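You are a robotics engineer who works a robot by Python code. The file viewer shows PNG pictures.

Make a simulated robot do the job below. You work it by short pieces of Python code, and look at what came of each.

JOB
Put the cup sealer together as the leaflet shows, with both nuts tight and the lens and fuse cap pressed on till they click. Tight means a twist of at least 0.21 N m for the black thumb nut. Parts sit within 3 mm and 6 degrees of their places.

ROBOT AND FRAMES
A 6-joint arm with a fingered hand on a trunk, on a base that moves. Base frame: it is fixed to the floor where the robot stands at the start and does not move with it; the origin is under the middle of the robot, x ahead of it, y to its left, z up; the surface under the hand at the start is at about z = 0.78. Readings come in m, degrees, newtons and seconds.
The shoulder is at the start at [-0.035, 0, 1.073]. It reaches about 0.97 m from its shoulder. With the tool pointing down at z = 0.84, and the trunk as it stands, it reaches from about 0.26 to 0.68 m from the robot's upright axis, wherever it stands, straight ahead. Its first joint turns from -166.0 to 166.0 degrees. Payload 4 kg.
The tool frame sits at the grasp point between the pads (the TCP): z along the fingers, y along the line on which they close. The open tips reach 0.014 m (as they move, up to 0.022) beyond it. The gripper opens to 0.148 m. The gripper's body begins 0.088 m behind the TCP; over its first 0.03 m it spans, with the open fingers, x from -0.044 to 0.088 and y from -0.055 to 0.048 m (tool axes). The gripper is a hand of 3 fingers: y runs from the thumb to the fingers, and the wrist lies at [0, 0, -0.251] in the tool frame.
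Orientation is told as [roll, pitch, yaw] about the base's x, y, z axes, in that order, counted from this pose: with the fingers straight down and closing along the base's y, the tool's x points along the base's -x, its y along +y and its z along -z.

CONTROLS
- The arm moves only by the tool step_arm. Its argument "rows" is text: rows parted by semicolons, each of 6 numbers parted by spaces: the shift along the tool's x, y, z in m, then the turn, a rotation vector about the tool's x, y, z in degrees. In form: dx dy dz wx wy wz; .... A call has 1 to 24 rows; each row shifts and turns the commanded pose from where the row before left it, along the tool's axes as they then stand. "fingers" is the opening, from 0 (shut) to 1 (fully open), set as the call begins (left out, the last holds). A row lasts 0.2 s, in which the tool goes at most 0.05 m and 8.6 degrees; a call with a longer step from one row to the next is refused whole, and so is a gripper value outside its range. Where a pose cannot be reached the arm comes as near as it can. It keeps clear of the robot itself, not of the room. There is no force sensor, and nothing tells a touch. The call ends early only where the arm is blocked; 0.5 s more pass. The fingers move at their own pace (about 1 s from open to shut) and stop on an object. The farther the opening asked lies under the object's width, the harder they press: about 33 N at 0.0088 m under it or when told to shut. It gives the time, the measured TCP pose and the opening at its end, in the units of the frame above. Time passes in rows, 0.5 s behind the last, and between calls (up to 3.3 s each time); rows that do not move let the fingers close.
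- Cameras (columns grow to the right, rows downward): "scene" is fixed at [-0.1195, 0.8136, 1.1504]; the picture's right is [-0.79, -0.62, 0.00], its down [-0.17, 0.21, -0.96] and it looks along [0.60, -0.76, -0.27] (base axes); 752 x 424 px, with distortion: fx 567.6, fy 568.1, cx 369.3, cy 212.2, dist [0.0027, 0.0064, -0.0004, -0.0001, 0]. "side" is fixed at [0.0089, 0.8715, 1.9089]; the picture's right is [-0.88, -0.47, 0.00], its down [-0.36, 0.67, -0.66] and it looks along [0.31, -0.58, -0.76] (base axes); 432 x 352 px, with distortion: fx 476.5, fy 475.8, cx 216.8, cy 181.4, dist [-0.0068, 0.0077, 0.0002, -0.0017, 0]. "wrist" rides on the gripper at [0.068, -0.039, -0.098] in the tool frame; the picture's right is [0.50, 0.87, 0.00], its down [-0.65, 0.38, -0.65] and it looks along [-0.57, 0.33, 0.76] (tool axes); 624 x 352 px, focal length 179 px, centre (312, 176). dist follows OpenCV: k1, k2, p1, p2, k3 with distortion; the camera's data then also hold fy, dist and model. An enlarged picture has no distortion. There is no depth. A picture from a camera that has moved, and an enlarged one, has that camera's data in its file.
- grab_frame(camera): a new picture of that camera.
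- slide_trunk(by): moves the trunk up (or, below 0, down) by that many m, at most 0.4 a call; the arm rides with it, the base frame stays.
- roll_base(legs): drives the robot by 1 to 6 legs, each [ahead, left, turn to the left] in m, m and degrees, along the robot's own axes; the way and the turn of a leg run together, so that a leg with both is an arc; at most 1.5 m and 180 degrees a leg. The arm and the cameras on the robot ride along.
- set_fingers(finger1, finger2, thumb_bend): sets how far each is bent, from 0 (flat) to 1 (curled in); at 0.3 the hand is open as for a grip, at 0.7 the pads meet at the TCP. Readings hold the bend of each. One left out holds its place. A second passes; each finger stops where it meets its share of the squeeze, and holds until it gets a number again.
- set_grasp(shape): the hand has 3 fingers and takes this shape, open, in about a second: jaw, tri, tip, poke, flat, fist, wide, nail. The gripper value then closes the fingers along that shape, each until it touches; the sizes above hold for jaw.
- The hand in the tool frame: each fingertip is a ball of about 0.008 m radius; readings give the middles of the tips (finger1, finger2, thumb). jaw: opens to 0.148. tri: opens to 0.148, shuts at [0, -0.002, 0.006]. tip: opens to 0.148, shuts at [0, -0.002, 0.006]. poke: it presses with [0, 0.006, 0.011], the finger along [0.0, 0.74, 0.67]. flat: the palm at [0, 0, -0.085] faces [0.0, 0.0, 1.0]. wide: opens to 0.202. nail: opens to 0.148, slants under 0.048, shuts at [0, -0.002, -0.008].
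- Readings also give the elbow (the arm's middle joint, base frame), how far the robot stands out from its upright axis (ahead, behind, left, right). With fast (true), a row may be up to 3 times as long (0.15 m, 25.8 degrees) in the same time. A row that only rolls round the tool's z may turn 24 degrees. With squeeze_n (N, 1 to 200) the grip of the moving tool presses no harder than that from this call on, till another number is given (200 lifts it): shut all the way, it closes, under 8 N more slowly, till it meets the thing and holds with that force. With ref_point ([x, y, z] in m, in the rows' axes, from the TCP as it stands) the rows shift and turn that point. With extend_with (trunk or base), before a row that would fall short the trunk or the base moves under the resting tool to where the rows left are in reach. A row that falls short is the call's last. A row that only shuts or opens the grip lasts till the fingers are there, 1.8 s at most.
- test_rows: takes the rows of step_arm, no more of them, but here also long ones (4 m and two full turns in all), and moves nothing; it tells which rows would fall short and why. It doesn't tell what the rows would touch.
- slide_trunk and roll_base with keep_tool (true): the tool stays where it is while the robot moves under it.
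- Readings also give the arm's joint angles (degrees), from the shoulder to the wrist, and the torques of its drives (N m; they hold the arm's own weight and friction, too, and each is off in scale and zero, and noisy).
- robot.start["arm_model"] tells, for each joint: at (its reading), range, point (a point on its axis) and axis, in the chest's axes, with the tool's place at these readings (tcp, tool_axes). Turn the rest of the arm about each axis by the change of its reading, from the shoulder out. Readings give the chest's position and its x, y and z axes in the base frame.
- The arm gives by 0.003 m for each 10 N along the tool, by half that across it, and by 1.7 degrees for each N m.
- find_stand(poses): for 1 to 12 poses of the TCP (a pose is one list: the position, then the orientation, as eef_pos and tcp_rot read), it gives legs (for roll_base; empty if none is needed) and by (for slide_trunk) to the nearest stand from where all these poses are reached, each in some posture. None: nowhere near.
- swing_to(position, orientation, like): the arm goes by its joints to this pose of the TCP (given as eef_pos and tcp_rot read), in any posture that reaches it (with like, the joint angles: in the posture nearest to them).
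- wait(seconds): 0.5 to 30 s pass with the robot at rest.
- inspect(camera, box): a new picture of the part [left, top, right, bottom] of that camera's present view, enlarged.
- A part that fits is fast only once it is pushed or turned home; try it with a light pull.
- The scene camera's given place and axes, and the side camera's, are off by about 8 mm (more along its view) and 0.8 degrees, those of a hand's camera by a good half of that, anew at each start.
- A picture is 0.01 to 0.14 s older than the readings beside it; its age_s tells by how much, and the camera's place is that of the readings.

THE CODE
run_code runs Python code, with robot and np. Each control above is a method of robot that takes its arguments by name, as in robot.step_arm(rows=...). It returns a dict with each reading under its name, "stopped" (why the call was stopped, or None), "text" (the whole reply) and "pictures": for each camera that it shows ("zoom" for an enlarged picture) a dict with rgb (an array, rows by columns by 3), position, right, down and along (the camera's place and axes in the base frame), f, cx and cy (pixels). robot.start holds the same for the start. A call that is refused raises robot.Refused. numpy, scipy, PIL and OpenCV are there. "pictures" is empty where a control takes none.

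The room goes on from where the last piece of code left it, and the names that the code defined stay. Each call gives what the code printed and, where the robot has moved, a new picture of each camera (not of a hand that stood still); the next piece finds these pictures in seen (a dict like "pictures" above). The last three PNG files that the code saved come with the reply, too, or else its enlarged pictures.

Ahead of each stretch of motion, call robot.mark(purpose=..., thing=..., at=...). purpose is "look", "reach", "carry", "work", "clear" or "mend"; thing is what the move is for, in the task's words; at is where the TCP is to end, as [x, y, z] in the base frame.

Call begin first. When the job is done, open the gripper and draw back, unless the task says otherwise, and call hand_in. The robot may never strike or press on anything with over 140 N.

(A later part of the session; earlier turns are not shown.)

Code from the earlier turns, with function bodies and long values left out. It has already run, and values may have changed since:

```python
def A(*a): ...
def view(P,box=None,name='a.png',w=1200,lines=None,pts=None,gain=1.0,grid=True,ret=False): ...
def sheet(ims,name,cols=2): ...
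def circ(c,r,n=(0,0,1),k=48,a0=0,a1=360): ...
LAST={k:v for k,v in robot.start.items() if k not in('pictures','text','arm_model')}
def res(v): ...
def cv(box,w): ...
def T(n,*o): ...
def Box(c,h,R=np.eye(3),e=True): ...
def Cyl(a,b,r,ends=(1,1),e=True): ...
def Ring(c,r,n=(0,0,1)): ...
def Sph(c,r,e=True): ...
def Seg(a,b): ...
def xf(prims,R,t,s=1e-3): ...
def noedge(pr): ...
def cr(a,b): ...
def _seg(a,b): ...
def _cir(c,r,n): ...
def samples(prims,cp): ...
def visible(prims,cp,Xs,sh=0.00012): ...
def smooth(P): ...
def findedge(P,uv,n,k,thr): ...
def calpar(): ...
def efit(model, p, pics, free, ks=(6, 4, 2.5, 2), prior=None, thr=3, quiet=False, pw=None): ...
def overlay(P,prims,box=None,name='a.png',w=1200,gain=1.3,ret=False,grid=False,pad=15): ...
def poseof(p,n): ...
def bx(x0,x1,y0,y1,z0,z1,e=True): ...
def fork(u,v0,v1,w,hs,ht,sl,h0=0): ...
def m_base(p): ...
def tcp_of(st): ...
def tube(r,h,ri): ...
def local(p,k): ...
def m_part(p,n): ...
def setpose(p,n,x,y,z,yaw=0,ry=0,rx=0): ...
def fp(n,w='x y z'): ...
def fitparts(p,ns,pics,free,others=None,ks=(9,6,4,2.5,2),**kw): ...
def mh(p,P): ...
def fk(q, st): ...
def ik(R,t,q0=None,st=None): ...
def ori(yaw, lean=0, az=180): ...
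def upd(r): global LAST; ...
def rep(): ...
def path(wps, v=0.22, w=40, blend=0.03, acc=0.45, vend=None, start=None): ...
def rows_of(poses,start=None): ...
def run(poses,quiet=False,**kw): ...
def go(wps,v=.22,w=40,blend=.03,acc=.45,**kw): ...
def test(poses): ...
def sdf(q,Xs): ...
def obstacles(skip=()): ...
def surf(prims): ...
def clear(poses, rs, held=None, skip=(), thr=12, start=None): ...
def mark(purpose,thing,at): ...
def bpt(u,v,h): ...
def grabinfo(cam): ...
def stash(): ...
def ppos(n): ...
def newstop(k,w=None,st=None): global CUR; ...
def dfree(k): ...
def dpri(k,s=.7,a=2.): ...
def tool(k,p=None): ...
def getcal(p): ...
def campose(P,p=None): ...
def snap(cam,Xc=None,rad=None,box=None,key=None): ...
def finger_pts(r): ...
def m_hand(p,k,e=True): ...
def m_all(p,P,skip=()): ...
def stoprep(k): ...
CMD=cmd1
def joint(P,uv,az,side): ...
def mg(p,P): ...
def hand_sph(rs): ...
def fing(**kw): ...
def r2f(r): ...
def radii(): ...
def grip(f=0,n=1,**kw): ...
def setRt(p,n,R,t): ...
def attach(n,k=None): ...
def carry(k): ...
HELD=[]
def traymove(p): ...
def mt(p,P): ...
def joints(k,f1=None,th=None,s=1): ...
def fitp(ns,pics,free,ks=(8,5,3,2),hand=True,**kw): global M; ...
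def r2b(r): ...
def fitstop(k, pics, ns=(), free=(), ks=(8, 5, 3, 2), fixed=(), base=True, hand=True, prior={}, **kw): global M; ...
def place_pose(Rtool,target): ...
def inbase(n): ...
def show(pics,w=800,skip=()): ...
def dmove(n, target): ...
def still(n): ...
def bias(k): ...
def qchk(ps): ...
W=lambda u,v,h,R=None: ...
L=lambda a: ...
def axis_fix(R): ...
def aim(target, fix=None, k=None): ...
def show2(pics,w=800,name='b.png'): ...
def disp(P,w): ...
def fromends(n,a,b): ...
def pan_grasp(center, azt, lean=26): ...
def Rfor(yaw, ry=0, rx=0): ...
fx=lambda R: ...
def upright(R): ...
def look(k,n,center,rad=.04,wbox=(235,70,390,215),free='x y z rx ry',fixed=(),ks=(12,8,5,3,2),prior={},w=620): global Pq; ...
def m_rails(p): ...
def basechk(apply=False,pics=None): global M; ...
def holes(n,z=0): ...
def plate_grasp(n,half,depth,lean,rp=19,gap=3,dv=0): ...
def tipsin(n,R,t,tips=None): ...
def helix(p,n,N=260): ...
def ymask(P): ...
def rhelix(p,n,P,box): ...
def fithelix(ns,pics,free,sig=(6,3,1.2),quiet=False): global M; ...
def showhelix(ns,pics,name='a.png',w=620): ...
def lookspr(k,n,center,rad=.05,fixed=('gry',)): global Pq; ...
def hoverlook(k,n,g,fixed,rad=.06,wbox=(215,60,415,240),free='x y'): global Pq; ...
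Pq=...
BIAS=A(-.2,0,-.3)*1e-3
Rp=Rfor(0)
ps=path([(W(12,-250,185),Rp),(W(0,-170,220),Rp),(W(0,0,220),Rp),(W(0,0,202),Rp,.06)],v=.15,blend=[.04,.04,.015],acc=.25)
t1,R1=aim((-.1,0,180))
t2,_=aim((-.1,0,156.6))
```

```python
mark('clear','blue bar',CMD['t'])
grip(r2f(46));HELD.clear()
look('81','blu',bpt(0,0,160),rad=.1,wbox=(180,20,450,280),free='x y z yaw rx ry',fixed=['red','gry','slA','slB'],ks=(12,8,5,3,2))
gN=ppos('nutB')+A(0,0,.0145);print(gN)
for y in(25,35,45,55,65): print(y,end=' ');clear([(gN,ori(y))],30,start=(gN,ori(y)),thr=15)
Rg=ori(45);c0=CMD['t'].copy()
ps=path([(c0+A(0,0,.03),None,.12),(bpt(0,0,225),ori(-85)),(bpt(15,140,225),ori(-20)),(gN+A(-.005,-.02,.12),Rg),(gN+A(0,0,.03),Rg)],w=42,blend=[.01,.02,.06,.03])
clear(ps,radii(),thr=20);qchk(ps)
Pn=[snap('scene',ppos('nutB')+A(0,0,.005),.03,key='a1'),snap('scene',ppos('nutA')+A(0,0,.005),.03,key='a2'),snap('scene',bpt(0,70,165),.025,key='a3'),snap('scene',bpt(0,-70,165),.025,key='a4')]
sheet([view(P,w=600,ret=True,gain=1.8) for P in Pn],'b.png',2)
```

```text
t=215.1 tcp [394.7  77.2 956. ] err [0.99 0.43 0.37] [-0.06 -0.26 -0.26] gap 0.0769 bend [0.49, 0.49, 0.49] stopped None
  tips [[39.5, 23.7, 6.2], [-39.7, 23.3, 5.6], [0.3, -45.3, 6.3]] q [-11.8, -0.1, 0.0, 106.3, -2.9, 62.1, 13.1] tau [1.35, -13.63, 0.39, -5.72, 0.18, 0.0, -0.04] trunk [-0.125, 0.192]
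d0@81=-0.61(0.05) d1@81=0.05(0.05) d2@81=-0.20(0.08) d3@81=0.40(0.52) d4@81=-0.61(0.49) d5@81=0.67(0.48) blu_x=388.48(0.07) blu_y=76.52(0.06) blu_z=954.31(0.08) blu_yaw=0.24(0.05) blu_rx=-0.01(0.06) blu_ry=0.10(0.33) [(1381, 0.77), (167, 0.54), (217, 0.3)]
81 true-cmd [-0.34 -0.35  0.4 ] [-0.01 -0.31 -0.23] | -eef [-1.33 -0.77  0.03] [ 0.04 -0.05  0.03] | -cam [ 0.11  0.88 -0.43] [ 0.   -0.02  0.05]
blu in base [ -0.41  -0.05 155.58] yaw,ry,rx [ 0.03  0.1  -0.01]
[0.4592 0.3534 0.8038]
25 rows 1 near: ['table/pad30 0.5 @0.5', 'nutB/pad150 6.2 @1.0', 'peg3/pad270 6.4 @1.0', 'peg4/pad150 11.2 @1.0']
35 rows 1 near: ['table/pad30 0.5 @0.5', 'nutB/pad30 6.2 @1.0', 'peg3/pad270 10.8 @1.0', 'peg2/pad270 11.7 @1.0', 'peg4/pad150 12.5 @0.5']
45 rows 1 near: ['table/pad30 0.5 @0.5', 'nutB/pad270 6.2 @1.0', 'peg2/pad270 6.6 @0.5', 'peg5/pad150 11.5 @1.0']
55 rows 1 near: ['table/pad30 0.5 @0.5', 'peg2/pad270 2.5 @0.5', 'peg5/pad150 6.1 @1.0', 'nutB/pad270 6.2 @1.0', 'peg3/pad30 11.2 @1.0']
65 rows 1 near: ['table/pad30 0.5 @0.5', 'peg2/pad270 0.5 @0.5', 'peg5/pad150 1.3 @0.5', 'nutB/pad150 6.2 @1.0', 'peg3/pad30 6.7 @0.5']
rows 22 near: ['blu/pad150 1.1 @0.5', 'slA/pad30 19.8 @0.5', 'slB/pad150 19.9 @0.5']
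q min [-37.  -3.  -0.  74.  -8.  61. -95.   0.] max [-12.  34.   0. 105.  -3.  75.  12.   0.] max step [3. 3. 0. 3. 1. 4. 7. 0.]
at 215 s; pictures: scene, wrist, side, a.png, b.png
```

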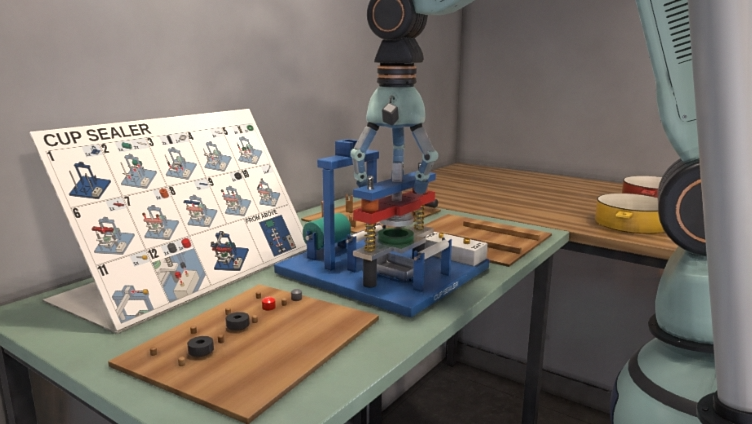

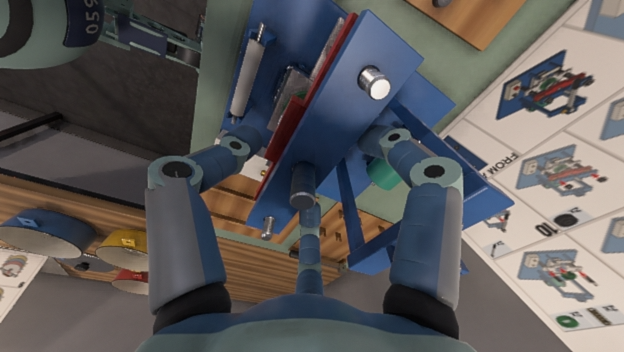

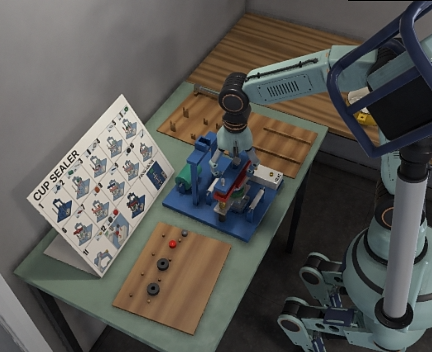

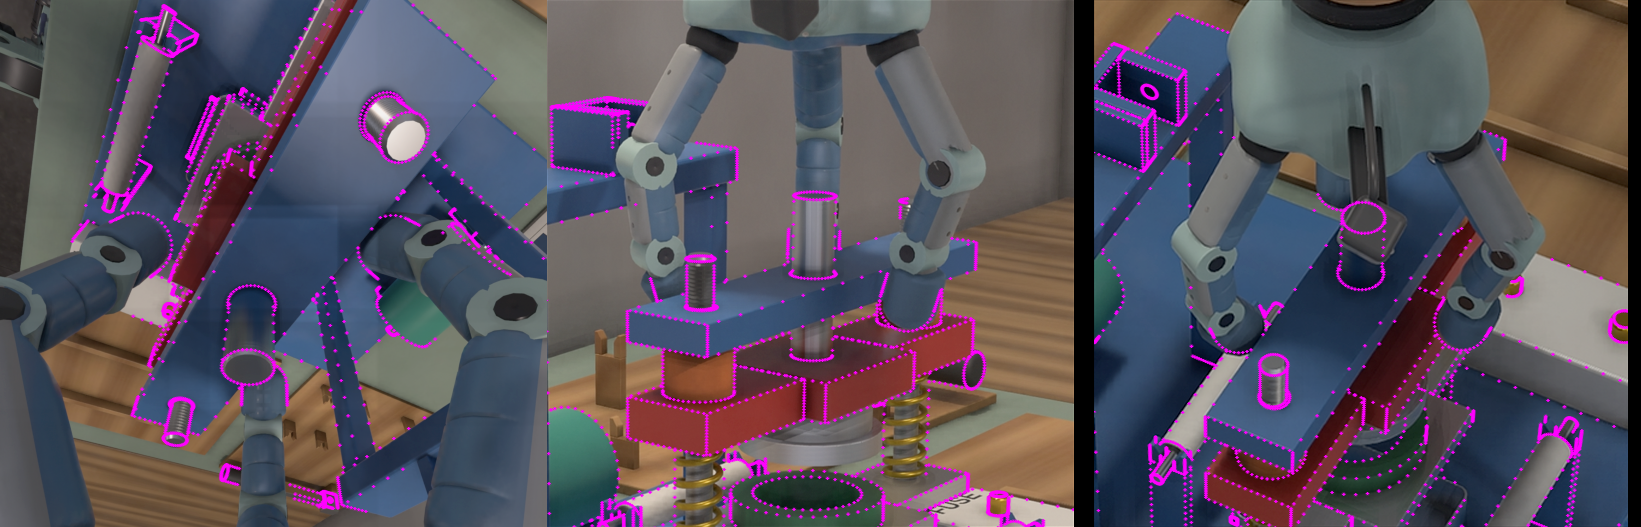

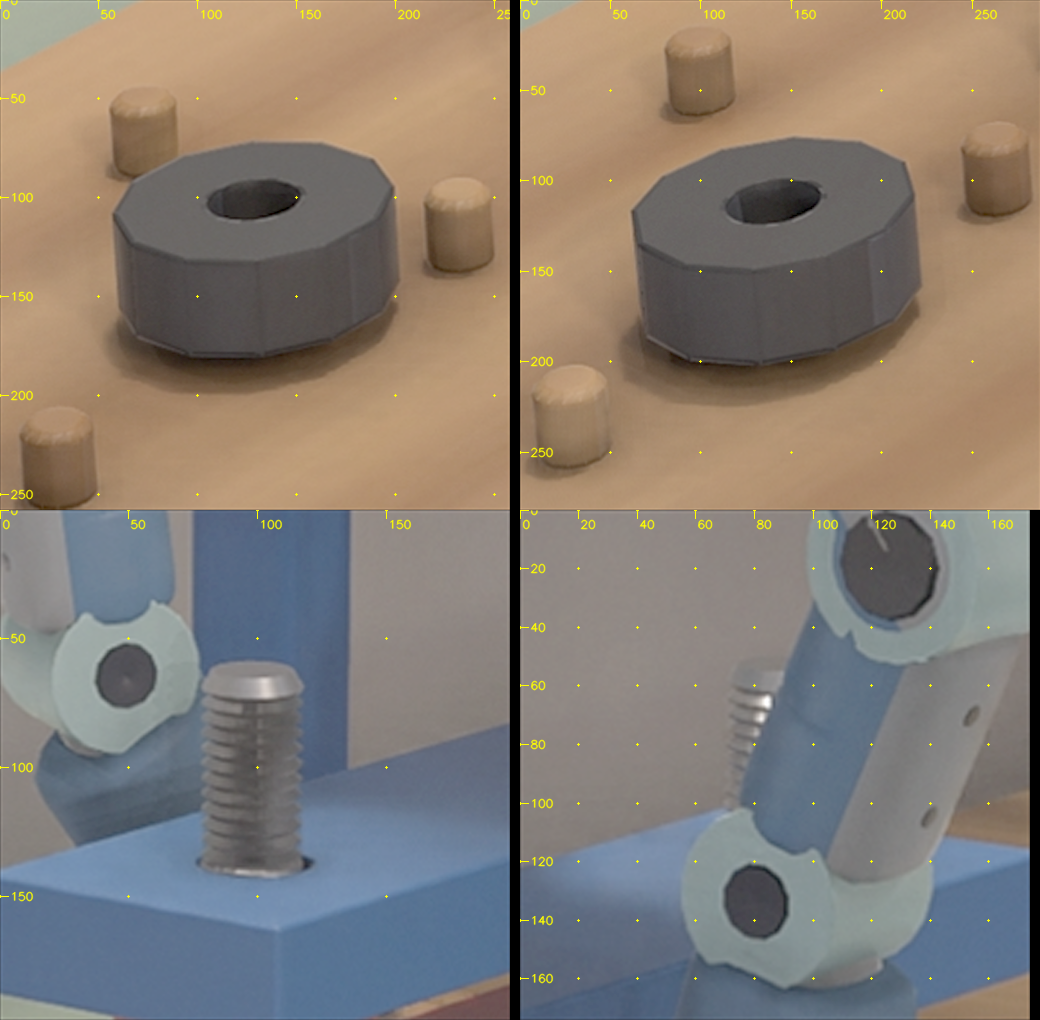

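```python
Rg=ori(35)
ps=path([(c0+A(.003,0,.03),None,.12),(bpt(5,0,225),ori(-85)),(bpt(15,140,225),ori(-22)),(gN+A(-.005,-.02,.12),Rg),(gN+A(0,0,.04),Rg)],w=42,blend=[.01,.02,.06,.03])
clear(ps,radii(),thr=15)
mark('reach','black thumb nut',gN);run(ps)
hoverlook('82','nutB',gN,['cap','lens','nutA'])
```

```text
rows 21 near: ['blu/pad150 1.7 @0.5']
t=219.8 tcp [461.  353.8 845.2] err [1.77 0.42 1.35] [ 0.11  0.2  -0.3 ] gap 0.0768 bend [0.49, 0.49, 0.49] stopped None
  tips [[39.5, 23.7, 6.2], [-39.7, 23.3, 5.6], [0.3, -45.3, 6.3]] q [-37.5, 34.0, 0.0, 73.9, -7.9, 62.9, -84.3] tau [-0.58, -23.06, 0.2, -5.59, 0.17, 0.08, -0.09] trunk [-0.125, 0.192]
d0@82=-0.97(0.12) d1@82=-0.65(0.11) d2@82=-0.92(0.18) d3@82=-0.49(1.74) d4@82=0.99(1.83) d5@82=0.71(1.13) nutB_x=459.25(0.09) nutB_y=353.33(0.09) [(369, 0.99), (170, 1.02), (166, 0.48)]
82 true-cmd [ 0.53 -0.31 -0.79] [ 0.07  0.21 -0.19] | -eef [-1.23 -0.72 -2.14] [-0.03  0.01  0.12] | -cam [-0.71 -0.59  0.3 ] [-0.02  0.1  -0.03]
moved [ 0.01 -0.05  0.  ] tcp-part [ 0.52 -0.25 53.71] [46.1, 46.0, 45.3]
at 220 s; pictures: scene, wrist, side, a.png
```

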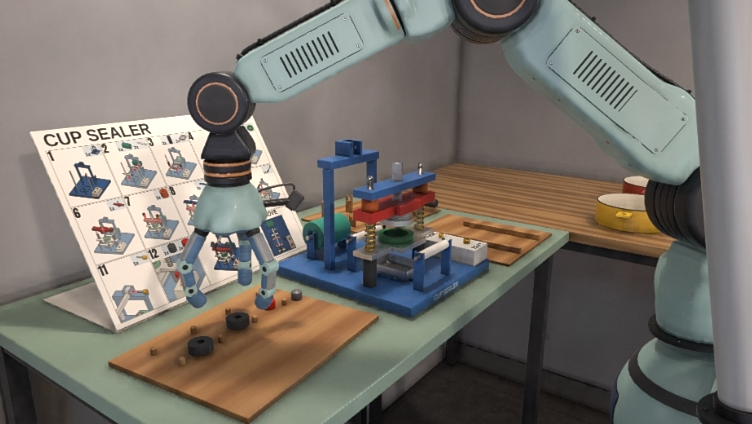

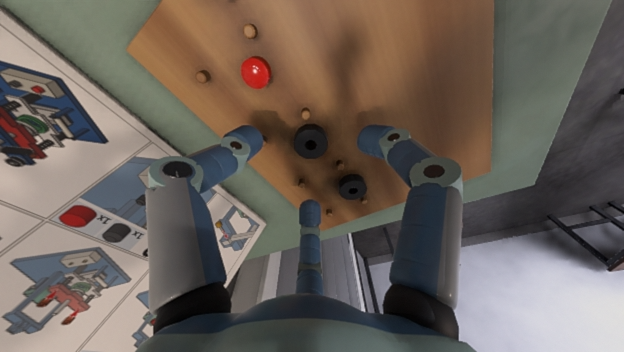

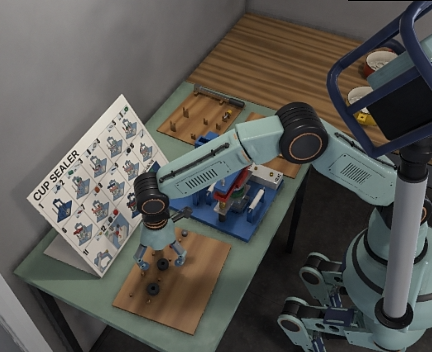

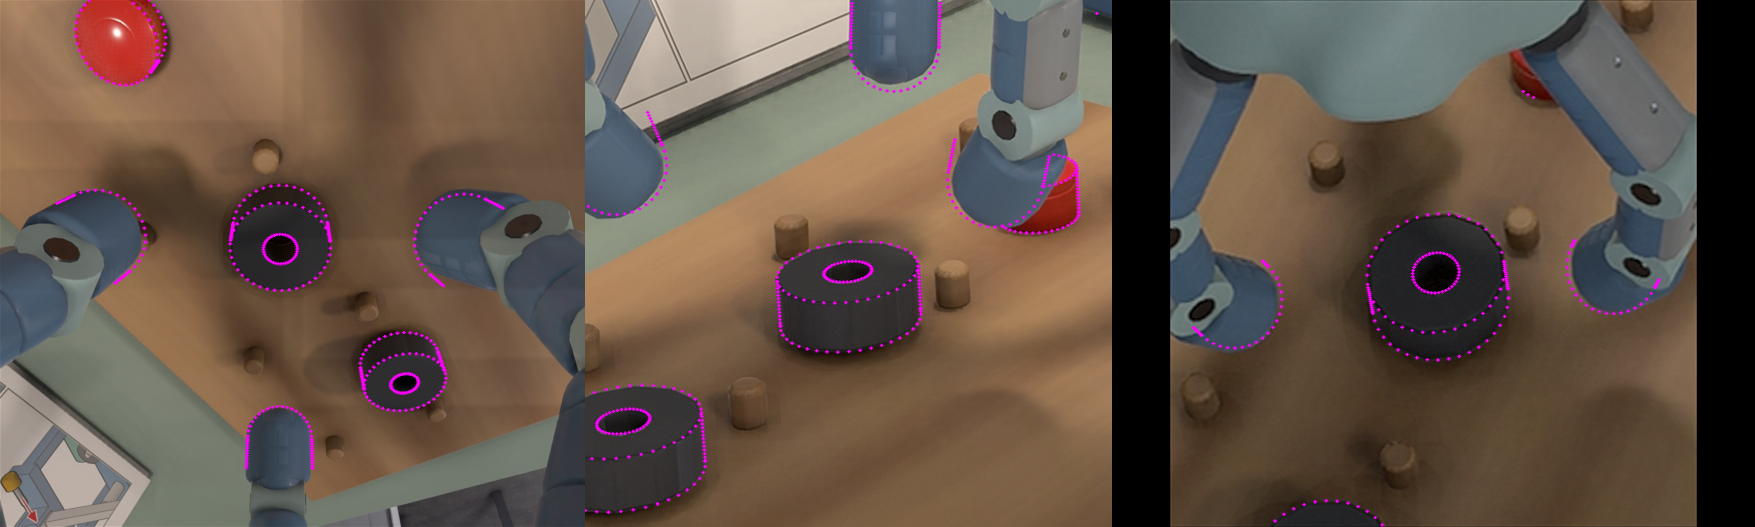

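```python
NC=A(0,.0003,0)
go([(gN-Rg@NC-bias('82'),Rg)],v=.05,fingers=r2f(31.5),squeeze_n=10)
hoverlook('83','nutB',gN,['cap','lens','nutA'])
```

```text
t=221.2 tcp [459.5 353.5 804.8] err [0.62 0.06 0.16] [ 0.11  0.2  -0.3 ] gap 0.0472 bend [0.58, 0.58, 0.57] stopped None
  tips [[26.4, 14.0, 4.6], [-26.0, 15.1, 5.1], [0.1, -31.3, 5.8]] q [-37.0, 36.4, 0.0, 76.3, -8.2, 58.0, -84.0] tau [-0.71, -22.72, 0.06, -5.52, 0.11, -0.03, -0.04] trunk [-0.125, 0.192]
d0@83=-0.97(0.08) d1@83=-0.72(0.06) d2@83=-0.32(0.12) d3@83=0.63(1.55) d4@83=0.06(1.89) d5@83=1.11(1.00) nutB_x=459.25(0.09) nutB_y=353.32(0.09) [(414, 0.77), (154, 0.81), (155, 0.64)]
83 true-cmd [-0.66 -1.21 -0.37] [ 0.08  0.19 -0.21] | -eef [-1.28 -1.27 -0.53] [-0.03 -0.    0.09] | -cam [-0.65 -0.18 -0.1 ] [0.1  0.01 0.04]
moved [ 0.   -0.01  0.  ] tcp-part [-1.03 -1.08 14.92] [29.9, 30.1, 31.3]
at 221 s; pictures: scene, wrist, side, a.png
```

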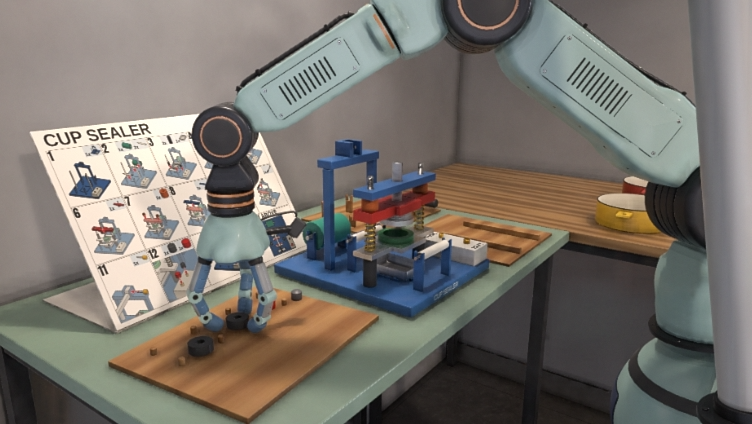

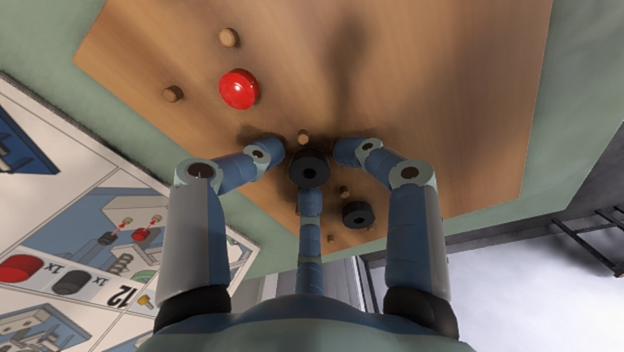

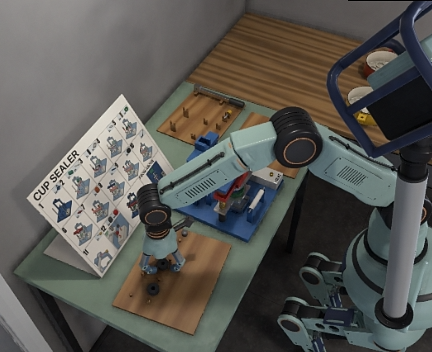

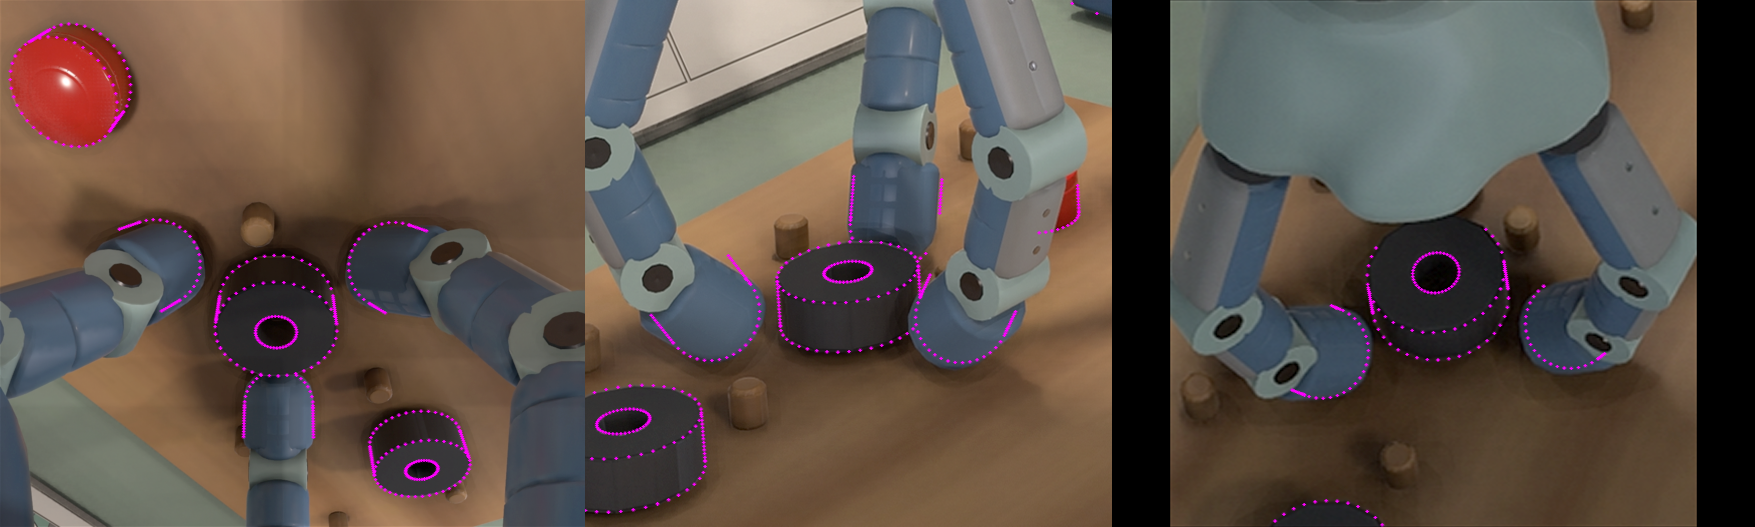

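```python
t1=CMD['t']+A(.9,.9,-.9)*1e-3
run([(t1,Rg)]*4,fingers=0,squeeze_n=10);print(radii())
look('84','nutB',gN,rad=.05,wbox=(215,60,415,240),fixed=['cap','lens','nutA'],prior={'nutB_rx':(0,1),'nutB_ry':(0,1)})
attach('nutB','84');print(HELD[2]*1e3);tipsin('nutB',*tool('84'))
BIAS=A(-.5,-.5,0)*1e-3;Rp=ori(73);c0=CMD['t'].copy()
ps=path([(c0+A(0,0,.04),None,.12),(W(25,170,175),ori(50)),(W(5,80,218),ori(60)),(W(0,-70,215),Rp),(W(0,-70,185),Rp,.08)],blend=[.015,.04,.03,.02])
clear([(t+BIAS,R) for t,R in ps],radii(),HELD,thr=20);qchk(ps)
```

```text
t=222.4 tcp [460.5 354.2 804. ] err [ 0.72 -0.14  0.26] [ 0.11  0.2  -0.3 ] gap 0.0265 bend [0.62, 0.62, 0.63] stopped None
  tips [[19.7, 11.1, 5.5], [-19.8, 10.5, 6.8], [0.4, -21.3, 5.9]] q [-37.0, 36.7, 0.0, 76.0, -8.2, 58.0, -84.0] tau [-1.0, -22.62, 0.29, -4.93, 0.14, 0.08, 0.02] trunk [-0.125, 0.192]
[22.6, 22.4, 21.3]
d0@84=-0.52(0.08) d1@84=-0.62(0.06) d2@84=-0.97(0.12) d3@84=0.11(1.61) d4@84=-0.17(1.92) d5@84=0.94(1.01) nutB_x=458.43(0.16) nutB_y=352.87(0.15) nutB_z=789.39(0.10) nutB_rx=-0.01(0.54) nutB_ry=0.51(0.59) [(350, 0.6), (137, 0.73), (136, 0.6)]
84 true-cmd [-0.38 -1.28 -0.52] [ 0.12  0.15 -0.21] | -eef [-1.11 -1.14 -0.78] [ 0.01 -0.04  0.09] | -cam [ 0.06 -0.11 -1.16] [-0.    0.03  0.02]
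nutB in base [ 70.53 276.05  -9.35] yaw,ry,rx [-0.21  0.51 -0.01]
[ 0.8858  0.3538 13.8384]
  tip in nutB [-21.6  -1.9   8.2]
  tip in nutB [11.2 20.1  7.2]
  tip in nutB [ 12.7 -17.5   8. ]
rows 15 near: ['table/pad270 6.7 @0.5', 'peg3/HELD 6.7 @0.5', 'peg3/pad270 8.9 @0.5', 'table/HELD 10.2 @0.5', 'peg2/pad270 16.3 @0.5', 'base41/HELD 17.4 @15.0', 'base41/pad270 17.5 @15.0', 'peg5/pad150 18.5 @0.5']
q min [ -37.   -5.    0.   75.   -8.   59. -162.    0.] max [ -1.  36.   0. 104.  -0.  75. -84.   0.] max step [ 7.  6.  0.  4.  1.  3. 11.  0.]
at 222 s; pictures: scene, wrist, side, a.png
```

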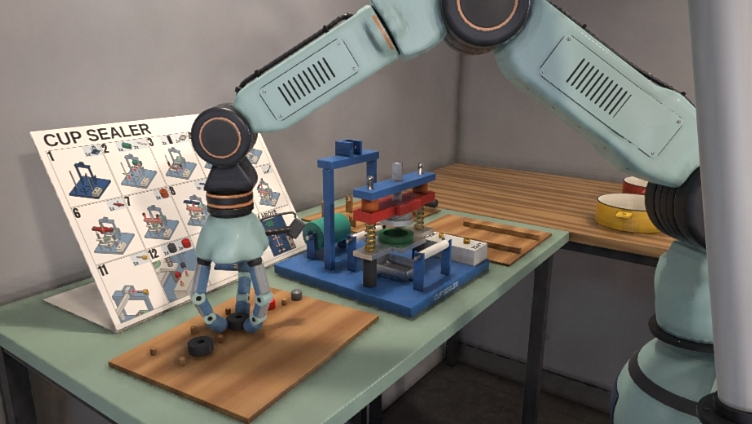

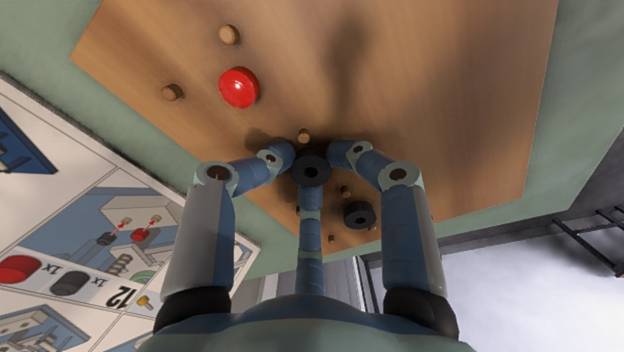

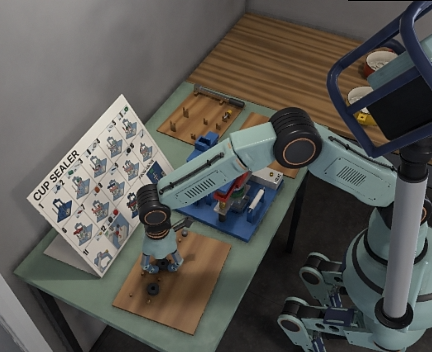

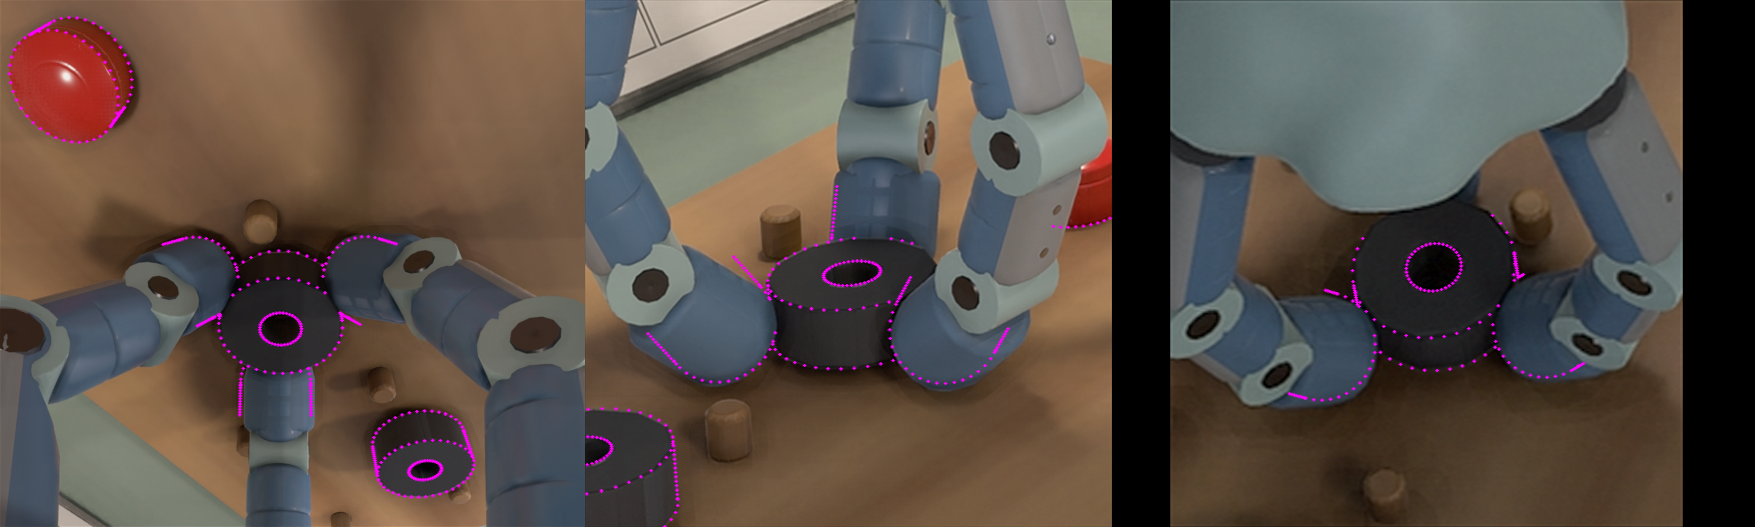

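```python
mark('carry','black thumb nut',W(0,-70,175));run(ps)
look('85','nutB',bpt(0,-70,185),rad=.04,wbox=(215,40,415,220),fixed=['red','blu','slA','slB'],prior={'nutB_rx':(0,1),'nutB_ry':(0,1)})
view(Pq[1],name='b.png',w=1000,gain=1.8)
```

```text
t=225.9 tcp [388.6   8.  997.7] err [-1.64  0.19  0.12] [-0.06 -0.19 -0.1 ] gap 0.0285 bend [0.63, 0.64, 0.63] stopped None
  tips [[18.6, 9.5, 5.2], [-18.2, 9.6, 4.9], [0.5, -20.2, 4.9]] q [-1.4, -3.9, 0.0, 103.7, -0.4, 68.2, -161.3] tau [1.31, -13.53, 0.29, -5.86, -0.02, 0.01, -0.01] trunk [-0.125, 0.192]
d0@85=0.56(0.08) d1@85=-0.60(0.11) d2@85=0.11(0.16) d3@85=-1.86(0.73) d4@85=-0.66(0.57) d5@85=0.28(0.61) nutB_x=389.12(0.19) nutB_y=6.38(0.19) nutB_z=984.64(0.12) nutB_rx=0.38(0.56) nutB_ry=0.03(0.72) [(1288, 0.68), (88, 0.53), (83, 0.57)]
85 true-cmd [-0.76 -0.4  -0.16] [-0.19 -0.19 -0.12] | -eef [ 0.88 -0.59 -0.28] [-0.13  0.   -0.02] | -cam [ 0.24 -0.62  0.49] [-0.08 -0.08  0.05]
in hand [ 1.0617  0.0877 12.78  ]
nutB in base [ -0.02 -70.19 185.9 ] yaw,ry,rx [37.86  0.03  0.38]
at 226 s; pictures: scene, wrist, side, a.png, b.png
```

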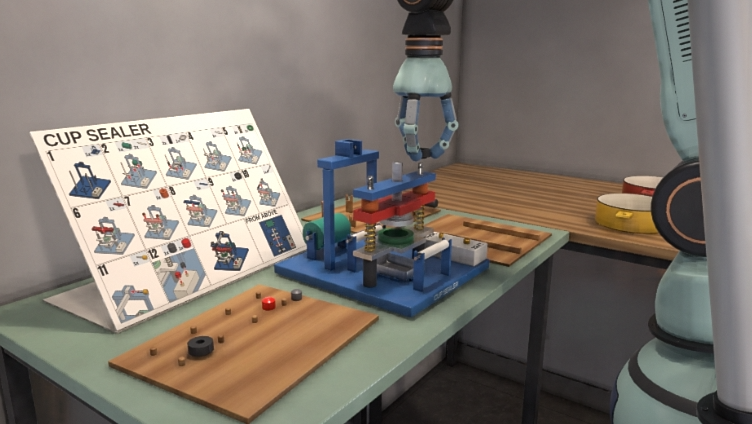

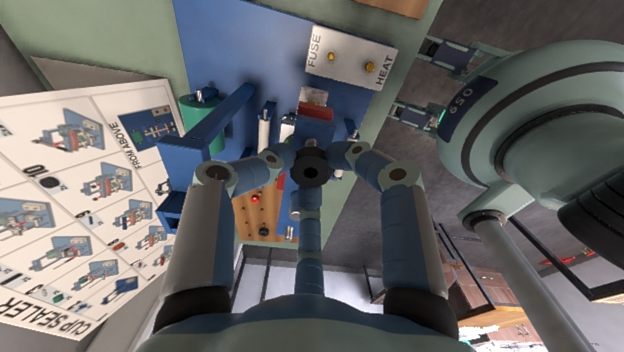

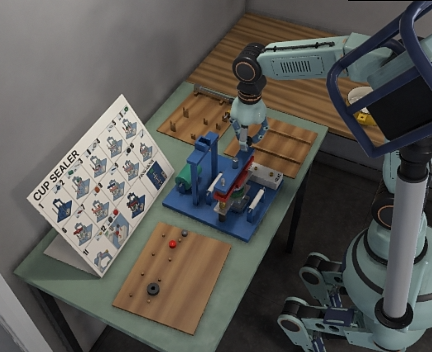

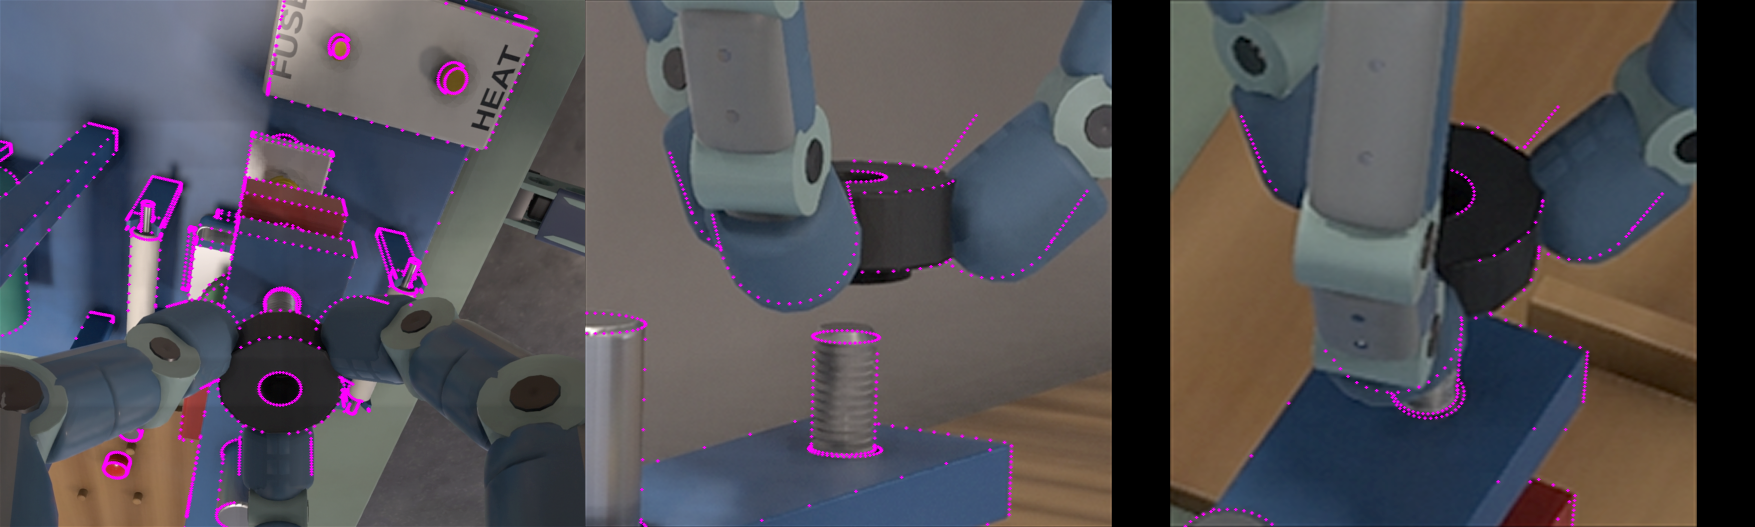

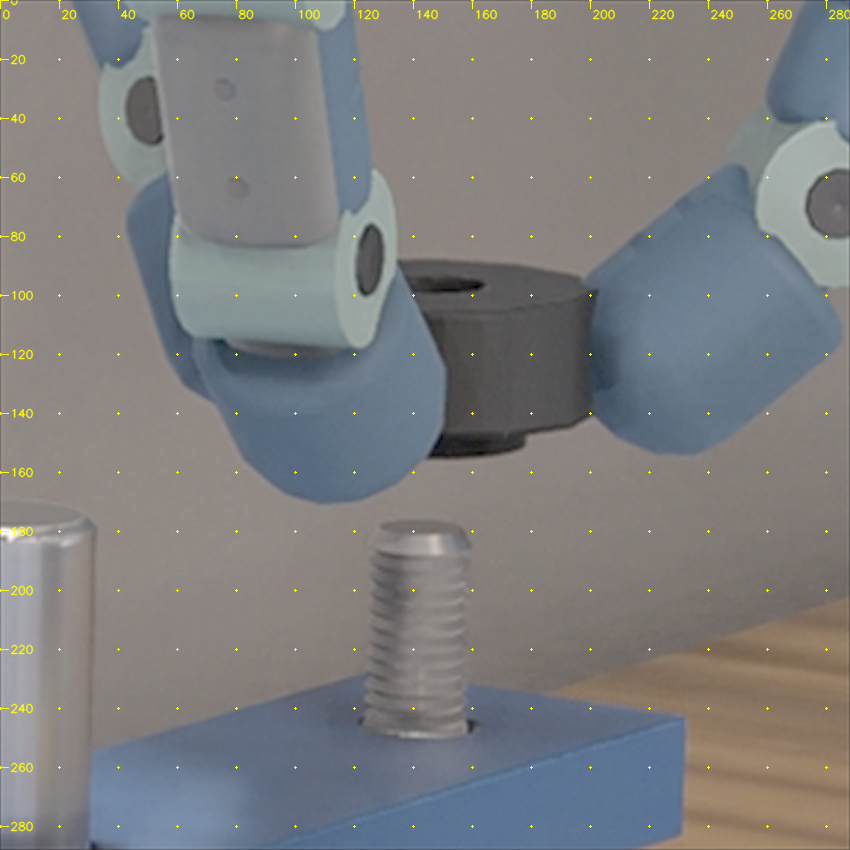

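```python
t1,R1=aim((0,-70,175))
go([(t1,R1)],v=.02)
NP=lambda n:{n+'_rx':(0,1),n+'_ry':(0,1)}
look('86','nutB',bpt(0,-70,178),rad=.04,wbox=(215,40,415,220),fixed=['red','blu','slA','slB'],prior=NP('nutB'))
view(Pq[1],name='b.png',w=800,gain=1.8)
```

```text
t=226.9 tcp [390.2   9.6 988.4] err [-0.06  1.6   1.73] [-0.15 -0.16 -0.1 ] gap 0.0285 bend [0.63, 0.64, 0.63] stopped None
  tips [[18.6, 9.5, 5.2], [-17.3, 9.8, 5.0], [0.5, -20.2, 4.9]] q [-1.5, -3.4, 0.0, 104.8, -0.5, 66.6, -161.1] tau [1.93, -13.18, 0.14, -5.58, 0.16, -0.17, -0.06] trunk [-0.125, 0.192]
d0@86=0.24(0.09) d1@86=-0.67(0.11) d2@86=-0.27(0.16) d3@86=-1.30(0.78) d4@86=-1.28(0.65) d5@86=0.13(0.63) nutB_x=389.71(0.19) nutB_y=6.98(0.19) nutB_z=974.73(0.12) nutB_rx=0.33(0.59) nutB_ry=0.11(0.74) [(1220, 0.8), (98, 0.91), (91, 0.51)]
86 true-cmd [-0.17  0.23  0.57] [-0.28 -0.25 -0.17] | -eef [-0.11 -1.37 -1.16] [-0.12 -0.09 -0.07] | -cam [0.6  0.02 0.63] [-0.03 -0.06  0.08]
in hand [ 1.2702  0.0571 12.5145]
nutB in base [  0.57 -69.6  175.99] yaw,ry,rx [37.81  0.11  0.33]
at 227 s; pictures: scene, wrist, side, a.png, b.png
```

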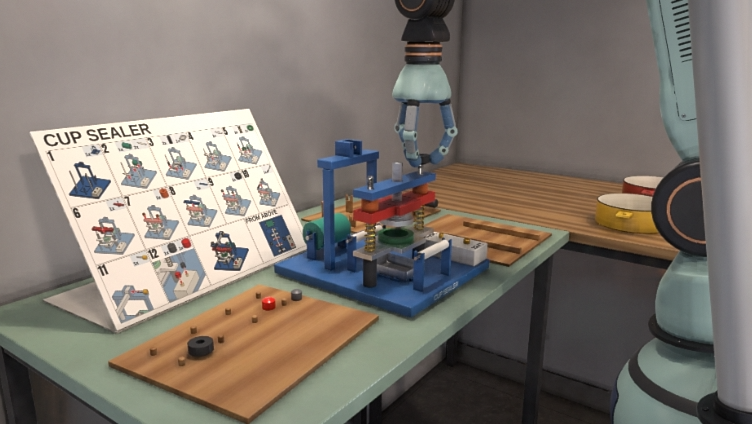

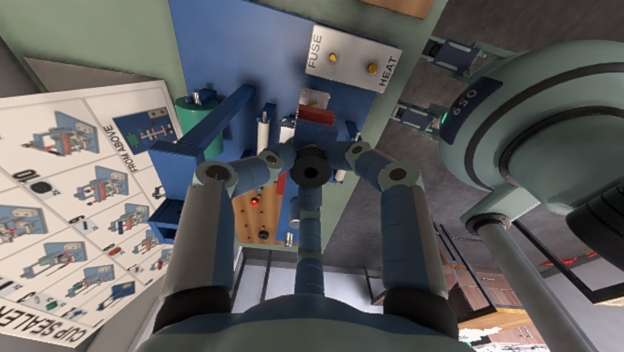

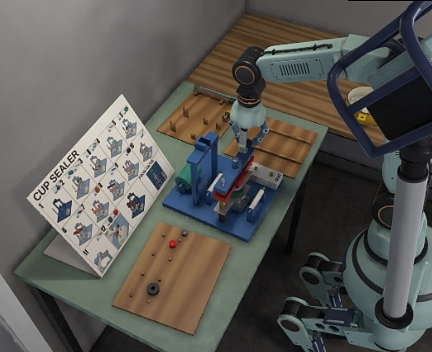

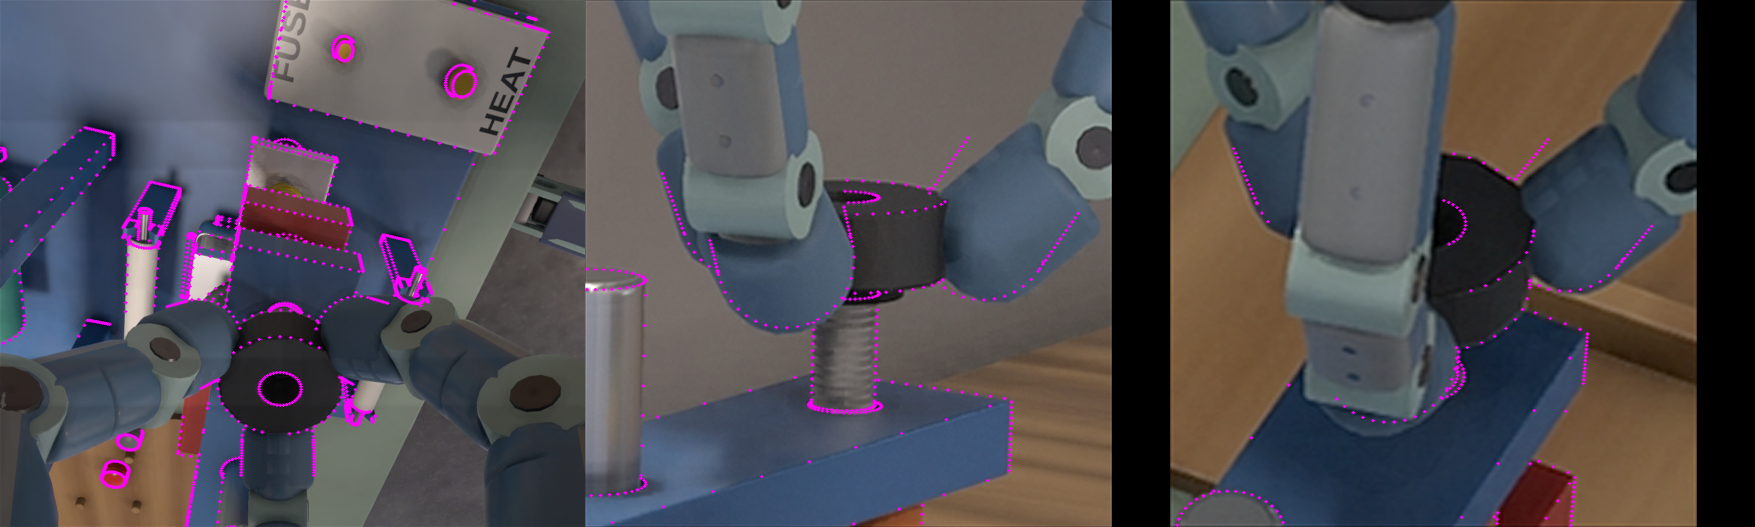

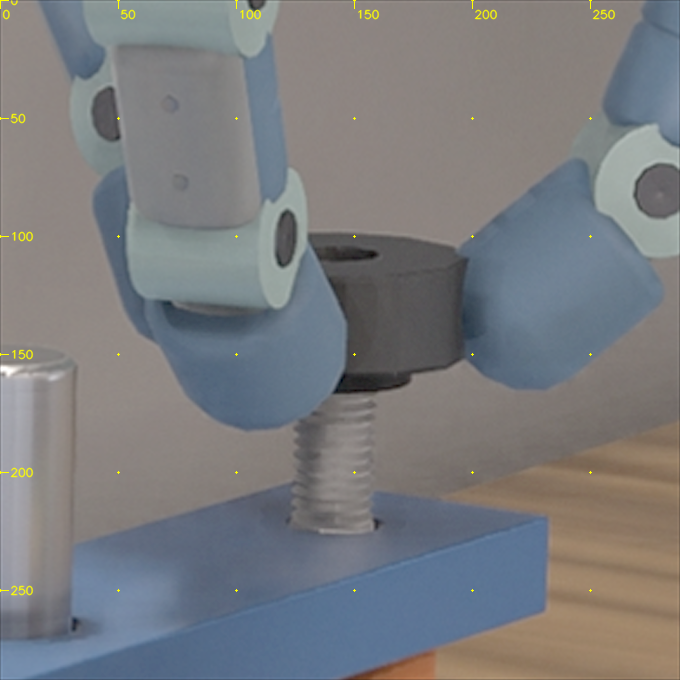

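```python
t1,R1=aim((0,-70,172))
go([(t1,R1)],v=.02)
look('87','nutB',bpt(0,-70,176),rad=.04,wbox=(215,40,415,220),fixed=['red','blu','slA','slB'],prior=NP('nutB'))
print(LAST.keys(), LAST['elbow'])
```

```text
t=227.5 tcp [390.7   9.5 984.4] err [1.01 1.91 1.72] [-0.15 -0.16 -0.1 ] gap 0.0285 bend [0.63, 0.64, 0.63] stopped None
  tips [[18.6, 9.5, 5.2], [-17.3, 9.8, 5.0], [0.5, -20.2, 4.9]] q [-1.5, -3.2, 0.0, 105.2, -0.5, 65.9, -161.1] tau [1.79, -13.04, 0.23, -5.56, 0.09, -0.06, -0.01] trunk [-0.125, 0.192]
d0@87=-0.53(0.09) d1@87=-0.20(0.11) d2@87=-0.91(0.17) d3@87=-1.15(0.80) d4@87=-0.12(0.69) d5@87=-0.18(0.64) nutB_x=389.71(0.20) nutB_y=6.81(0.19) nutB_z=970.64(0.12) nutB_rx=0.33(0.58) nutB_ry=0.12(0.73) [(1220, 0.78), (103, 0.82), (95, 0.54)]
87 true-cmd [0.37 0.55 0.39] [-0.24 -0.22 -0.17] | -eef [-0.64 -1.36 -1.33] [-0.09 -0.05 -0.07] | -cam [-0.41  0.95 -0.49] [-0.05  0.04  0.05]
in hand [ 1.3379  0.0025 12.4331]
nutB in base [  0.56 -69.76 171.9 ] yaw,ry,rx [37.81  0.12  0.33]
dict_keys(['stopped', 'time_s', 'eef_pos', 'tcp_rot', 'finger_gap', 'shape', 'bend', 'fingertips', 'joint angles', 'joint torques', 'elbow', "joints allow a turn about the tool's z of", 'trunk travel left (down, up)', 'robot x, y, heading', 'stands out', 'chest position', 'chest axes']) [0.0588, -0.0001, 1.3414]
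at 228 s; pictures: scene, wrist, side, a.png
```

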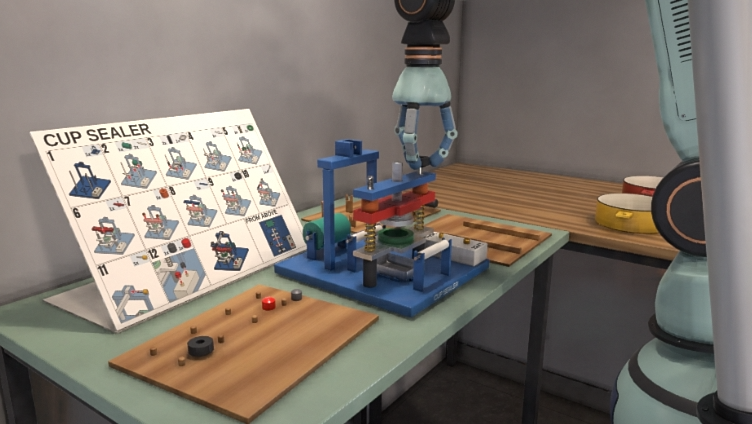

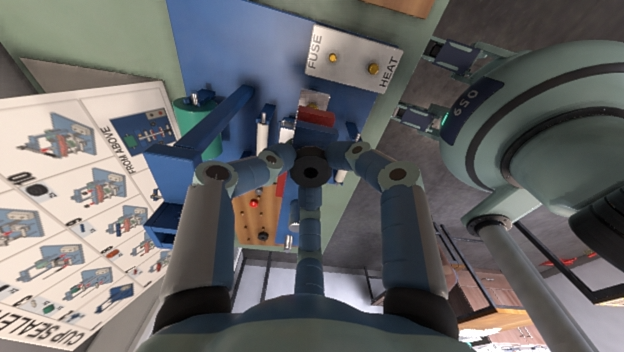

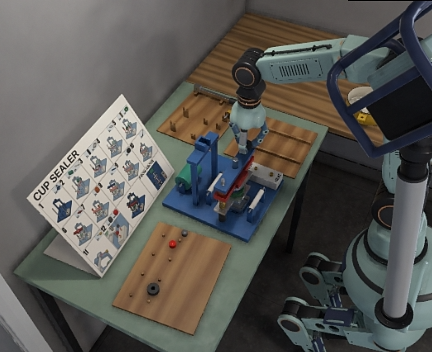

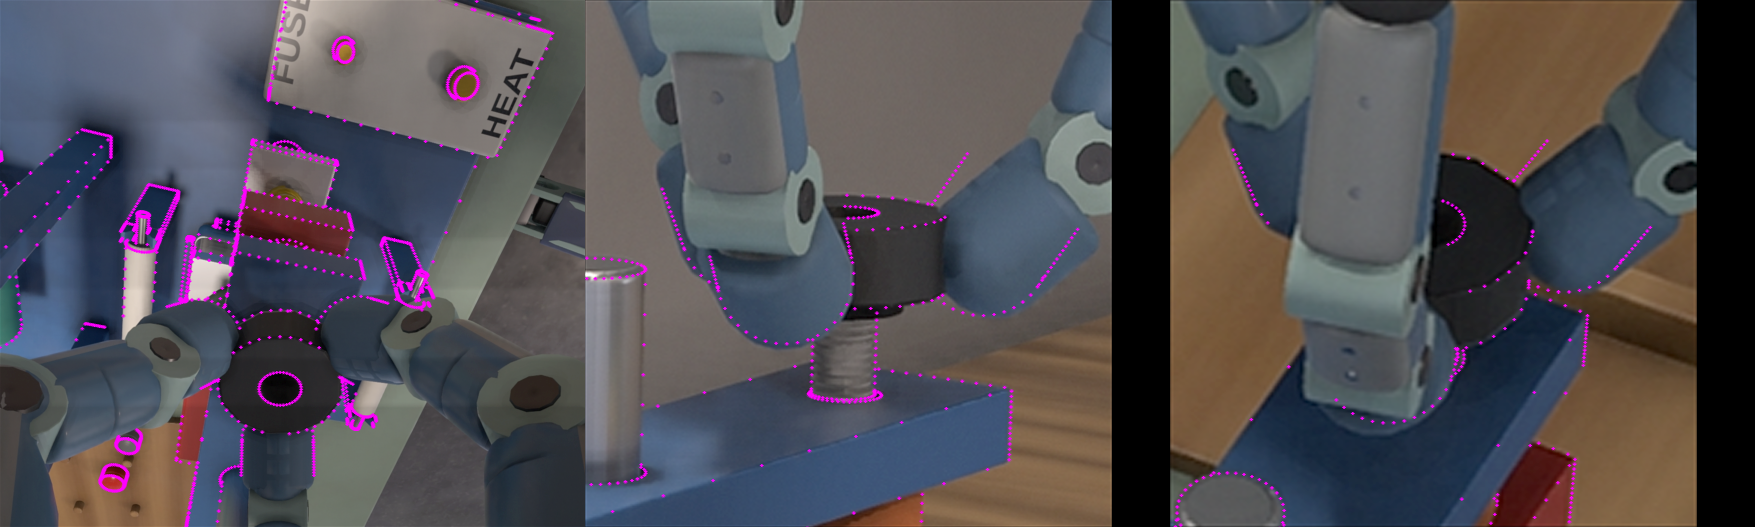

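```python
t1,R1=aim((0.2,-69.9,164))
go([(t1,R1)],v=.02)
look('88','nutB',bpt(0,-70,170),rad=.04,wbox=(215,40,415,220),fixed=['red','blu','slA','slB'],prior=NP('nutB'))
print(LAST["joints allow a turn about the tool's z of"])
```

```text
t=228.2 tcp [389.5   7.9 975.1] err [0.18 0.45 0.32] [-0.09 -0.29 -0.1 ] gap 0.0285 bend [0.63, 0.64, 0.63] stopped None
  tips [[18.6, 9.5, 5.2], [-17.3, 9.8, 5.0], [0.5, -20.2, 4.9]] q [-1.4, -2.9, 0.0, 106.2, -0.4, 64.6, -161.2] tau [1.38, -11.46, 0.37, -4.53, 0.06, -0.13, 0.01] trunk [-0.125, 0.192]
d0@88=0.21(0.08) d1@88=-0.03(0.11) d2@88=0.60(0.15) d3@88=-1.55(0.82) d4@88=0.26(0.66) d5@88=0.38(0.65) nutB_x=389.27(0.19) nutB_y=6.36(0.18) nutB_z=963.18(0.12) nutB_rx=0.27(0.58) nutB_ry=0.19(0.74) [(1107, 0.8), (103, 0.69), (82, 0.49)]
88 true-cmd [0.37 0.34 0.47] [-0.25 -0.28 -0.15] | -eef [ 0.19 -0.11  0.15] [-0.16  0.01 -0.05] | -cam [0.23 0.05 1.05] [-0.02  0.02  0.09]
in hand [ 1.4575  0.05   12.0682]
nutB in base [  0.13 -70.21 164.44] yaw,ry,rx [37.82  0.19  0.27]
[330.0, -10.0]
at 228 s; pictures: scene, wrist, side, a.png
```

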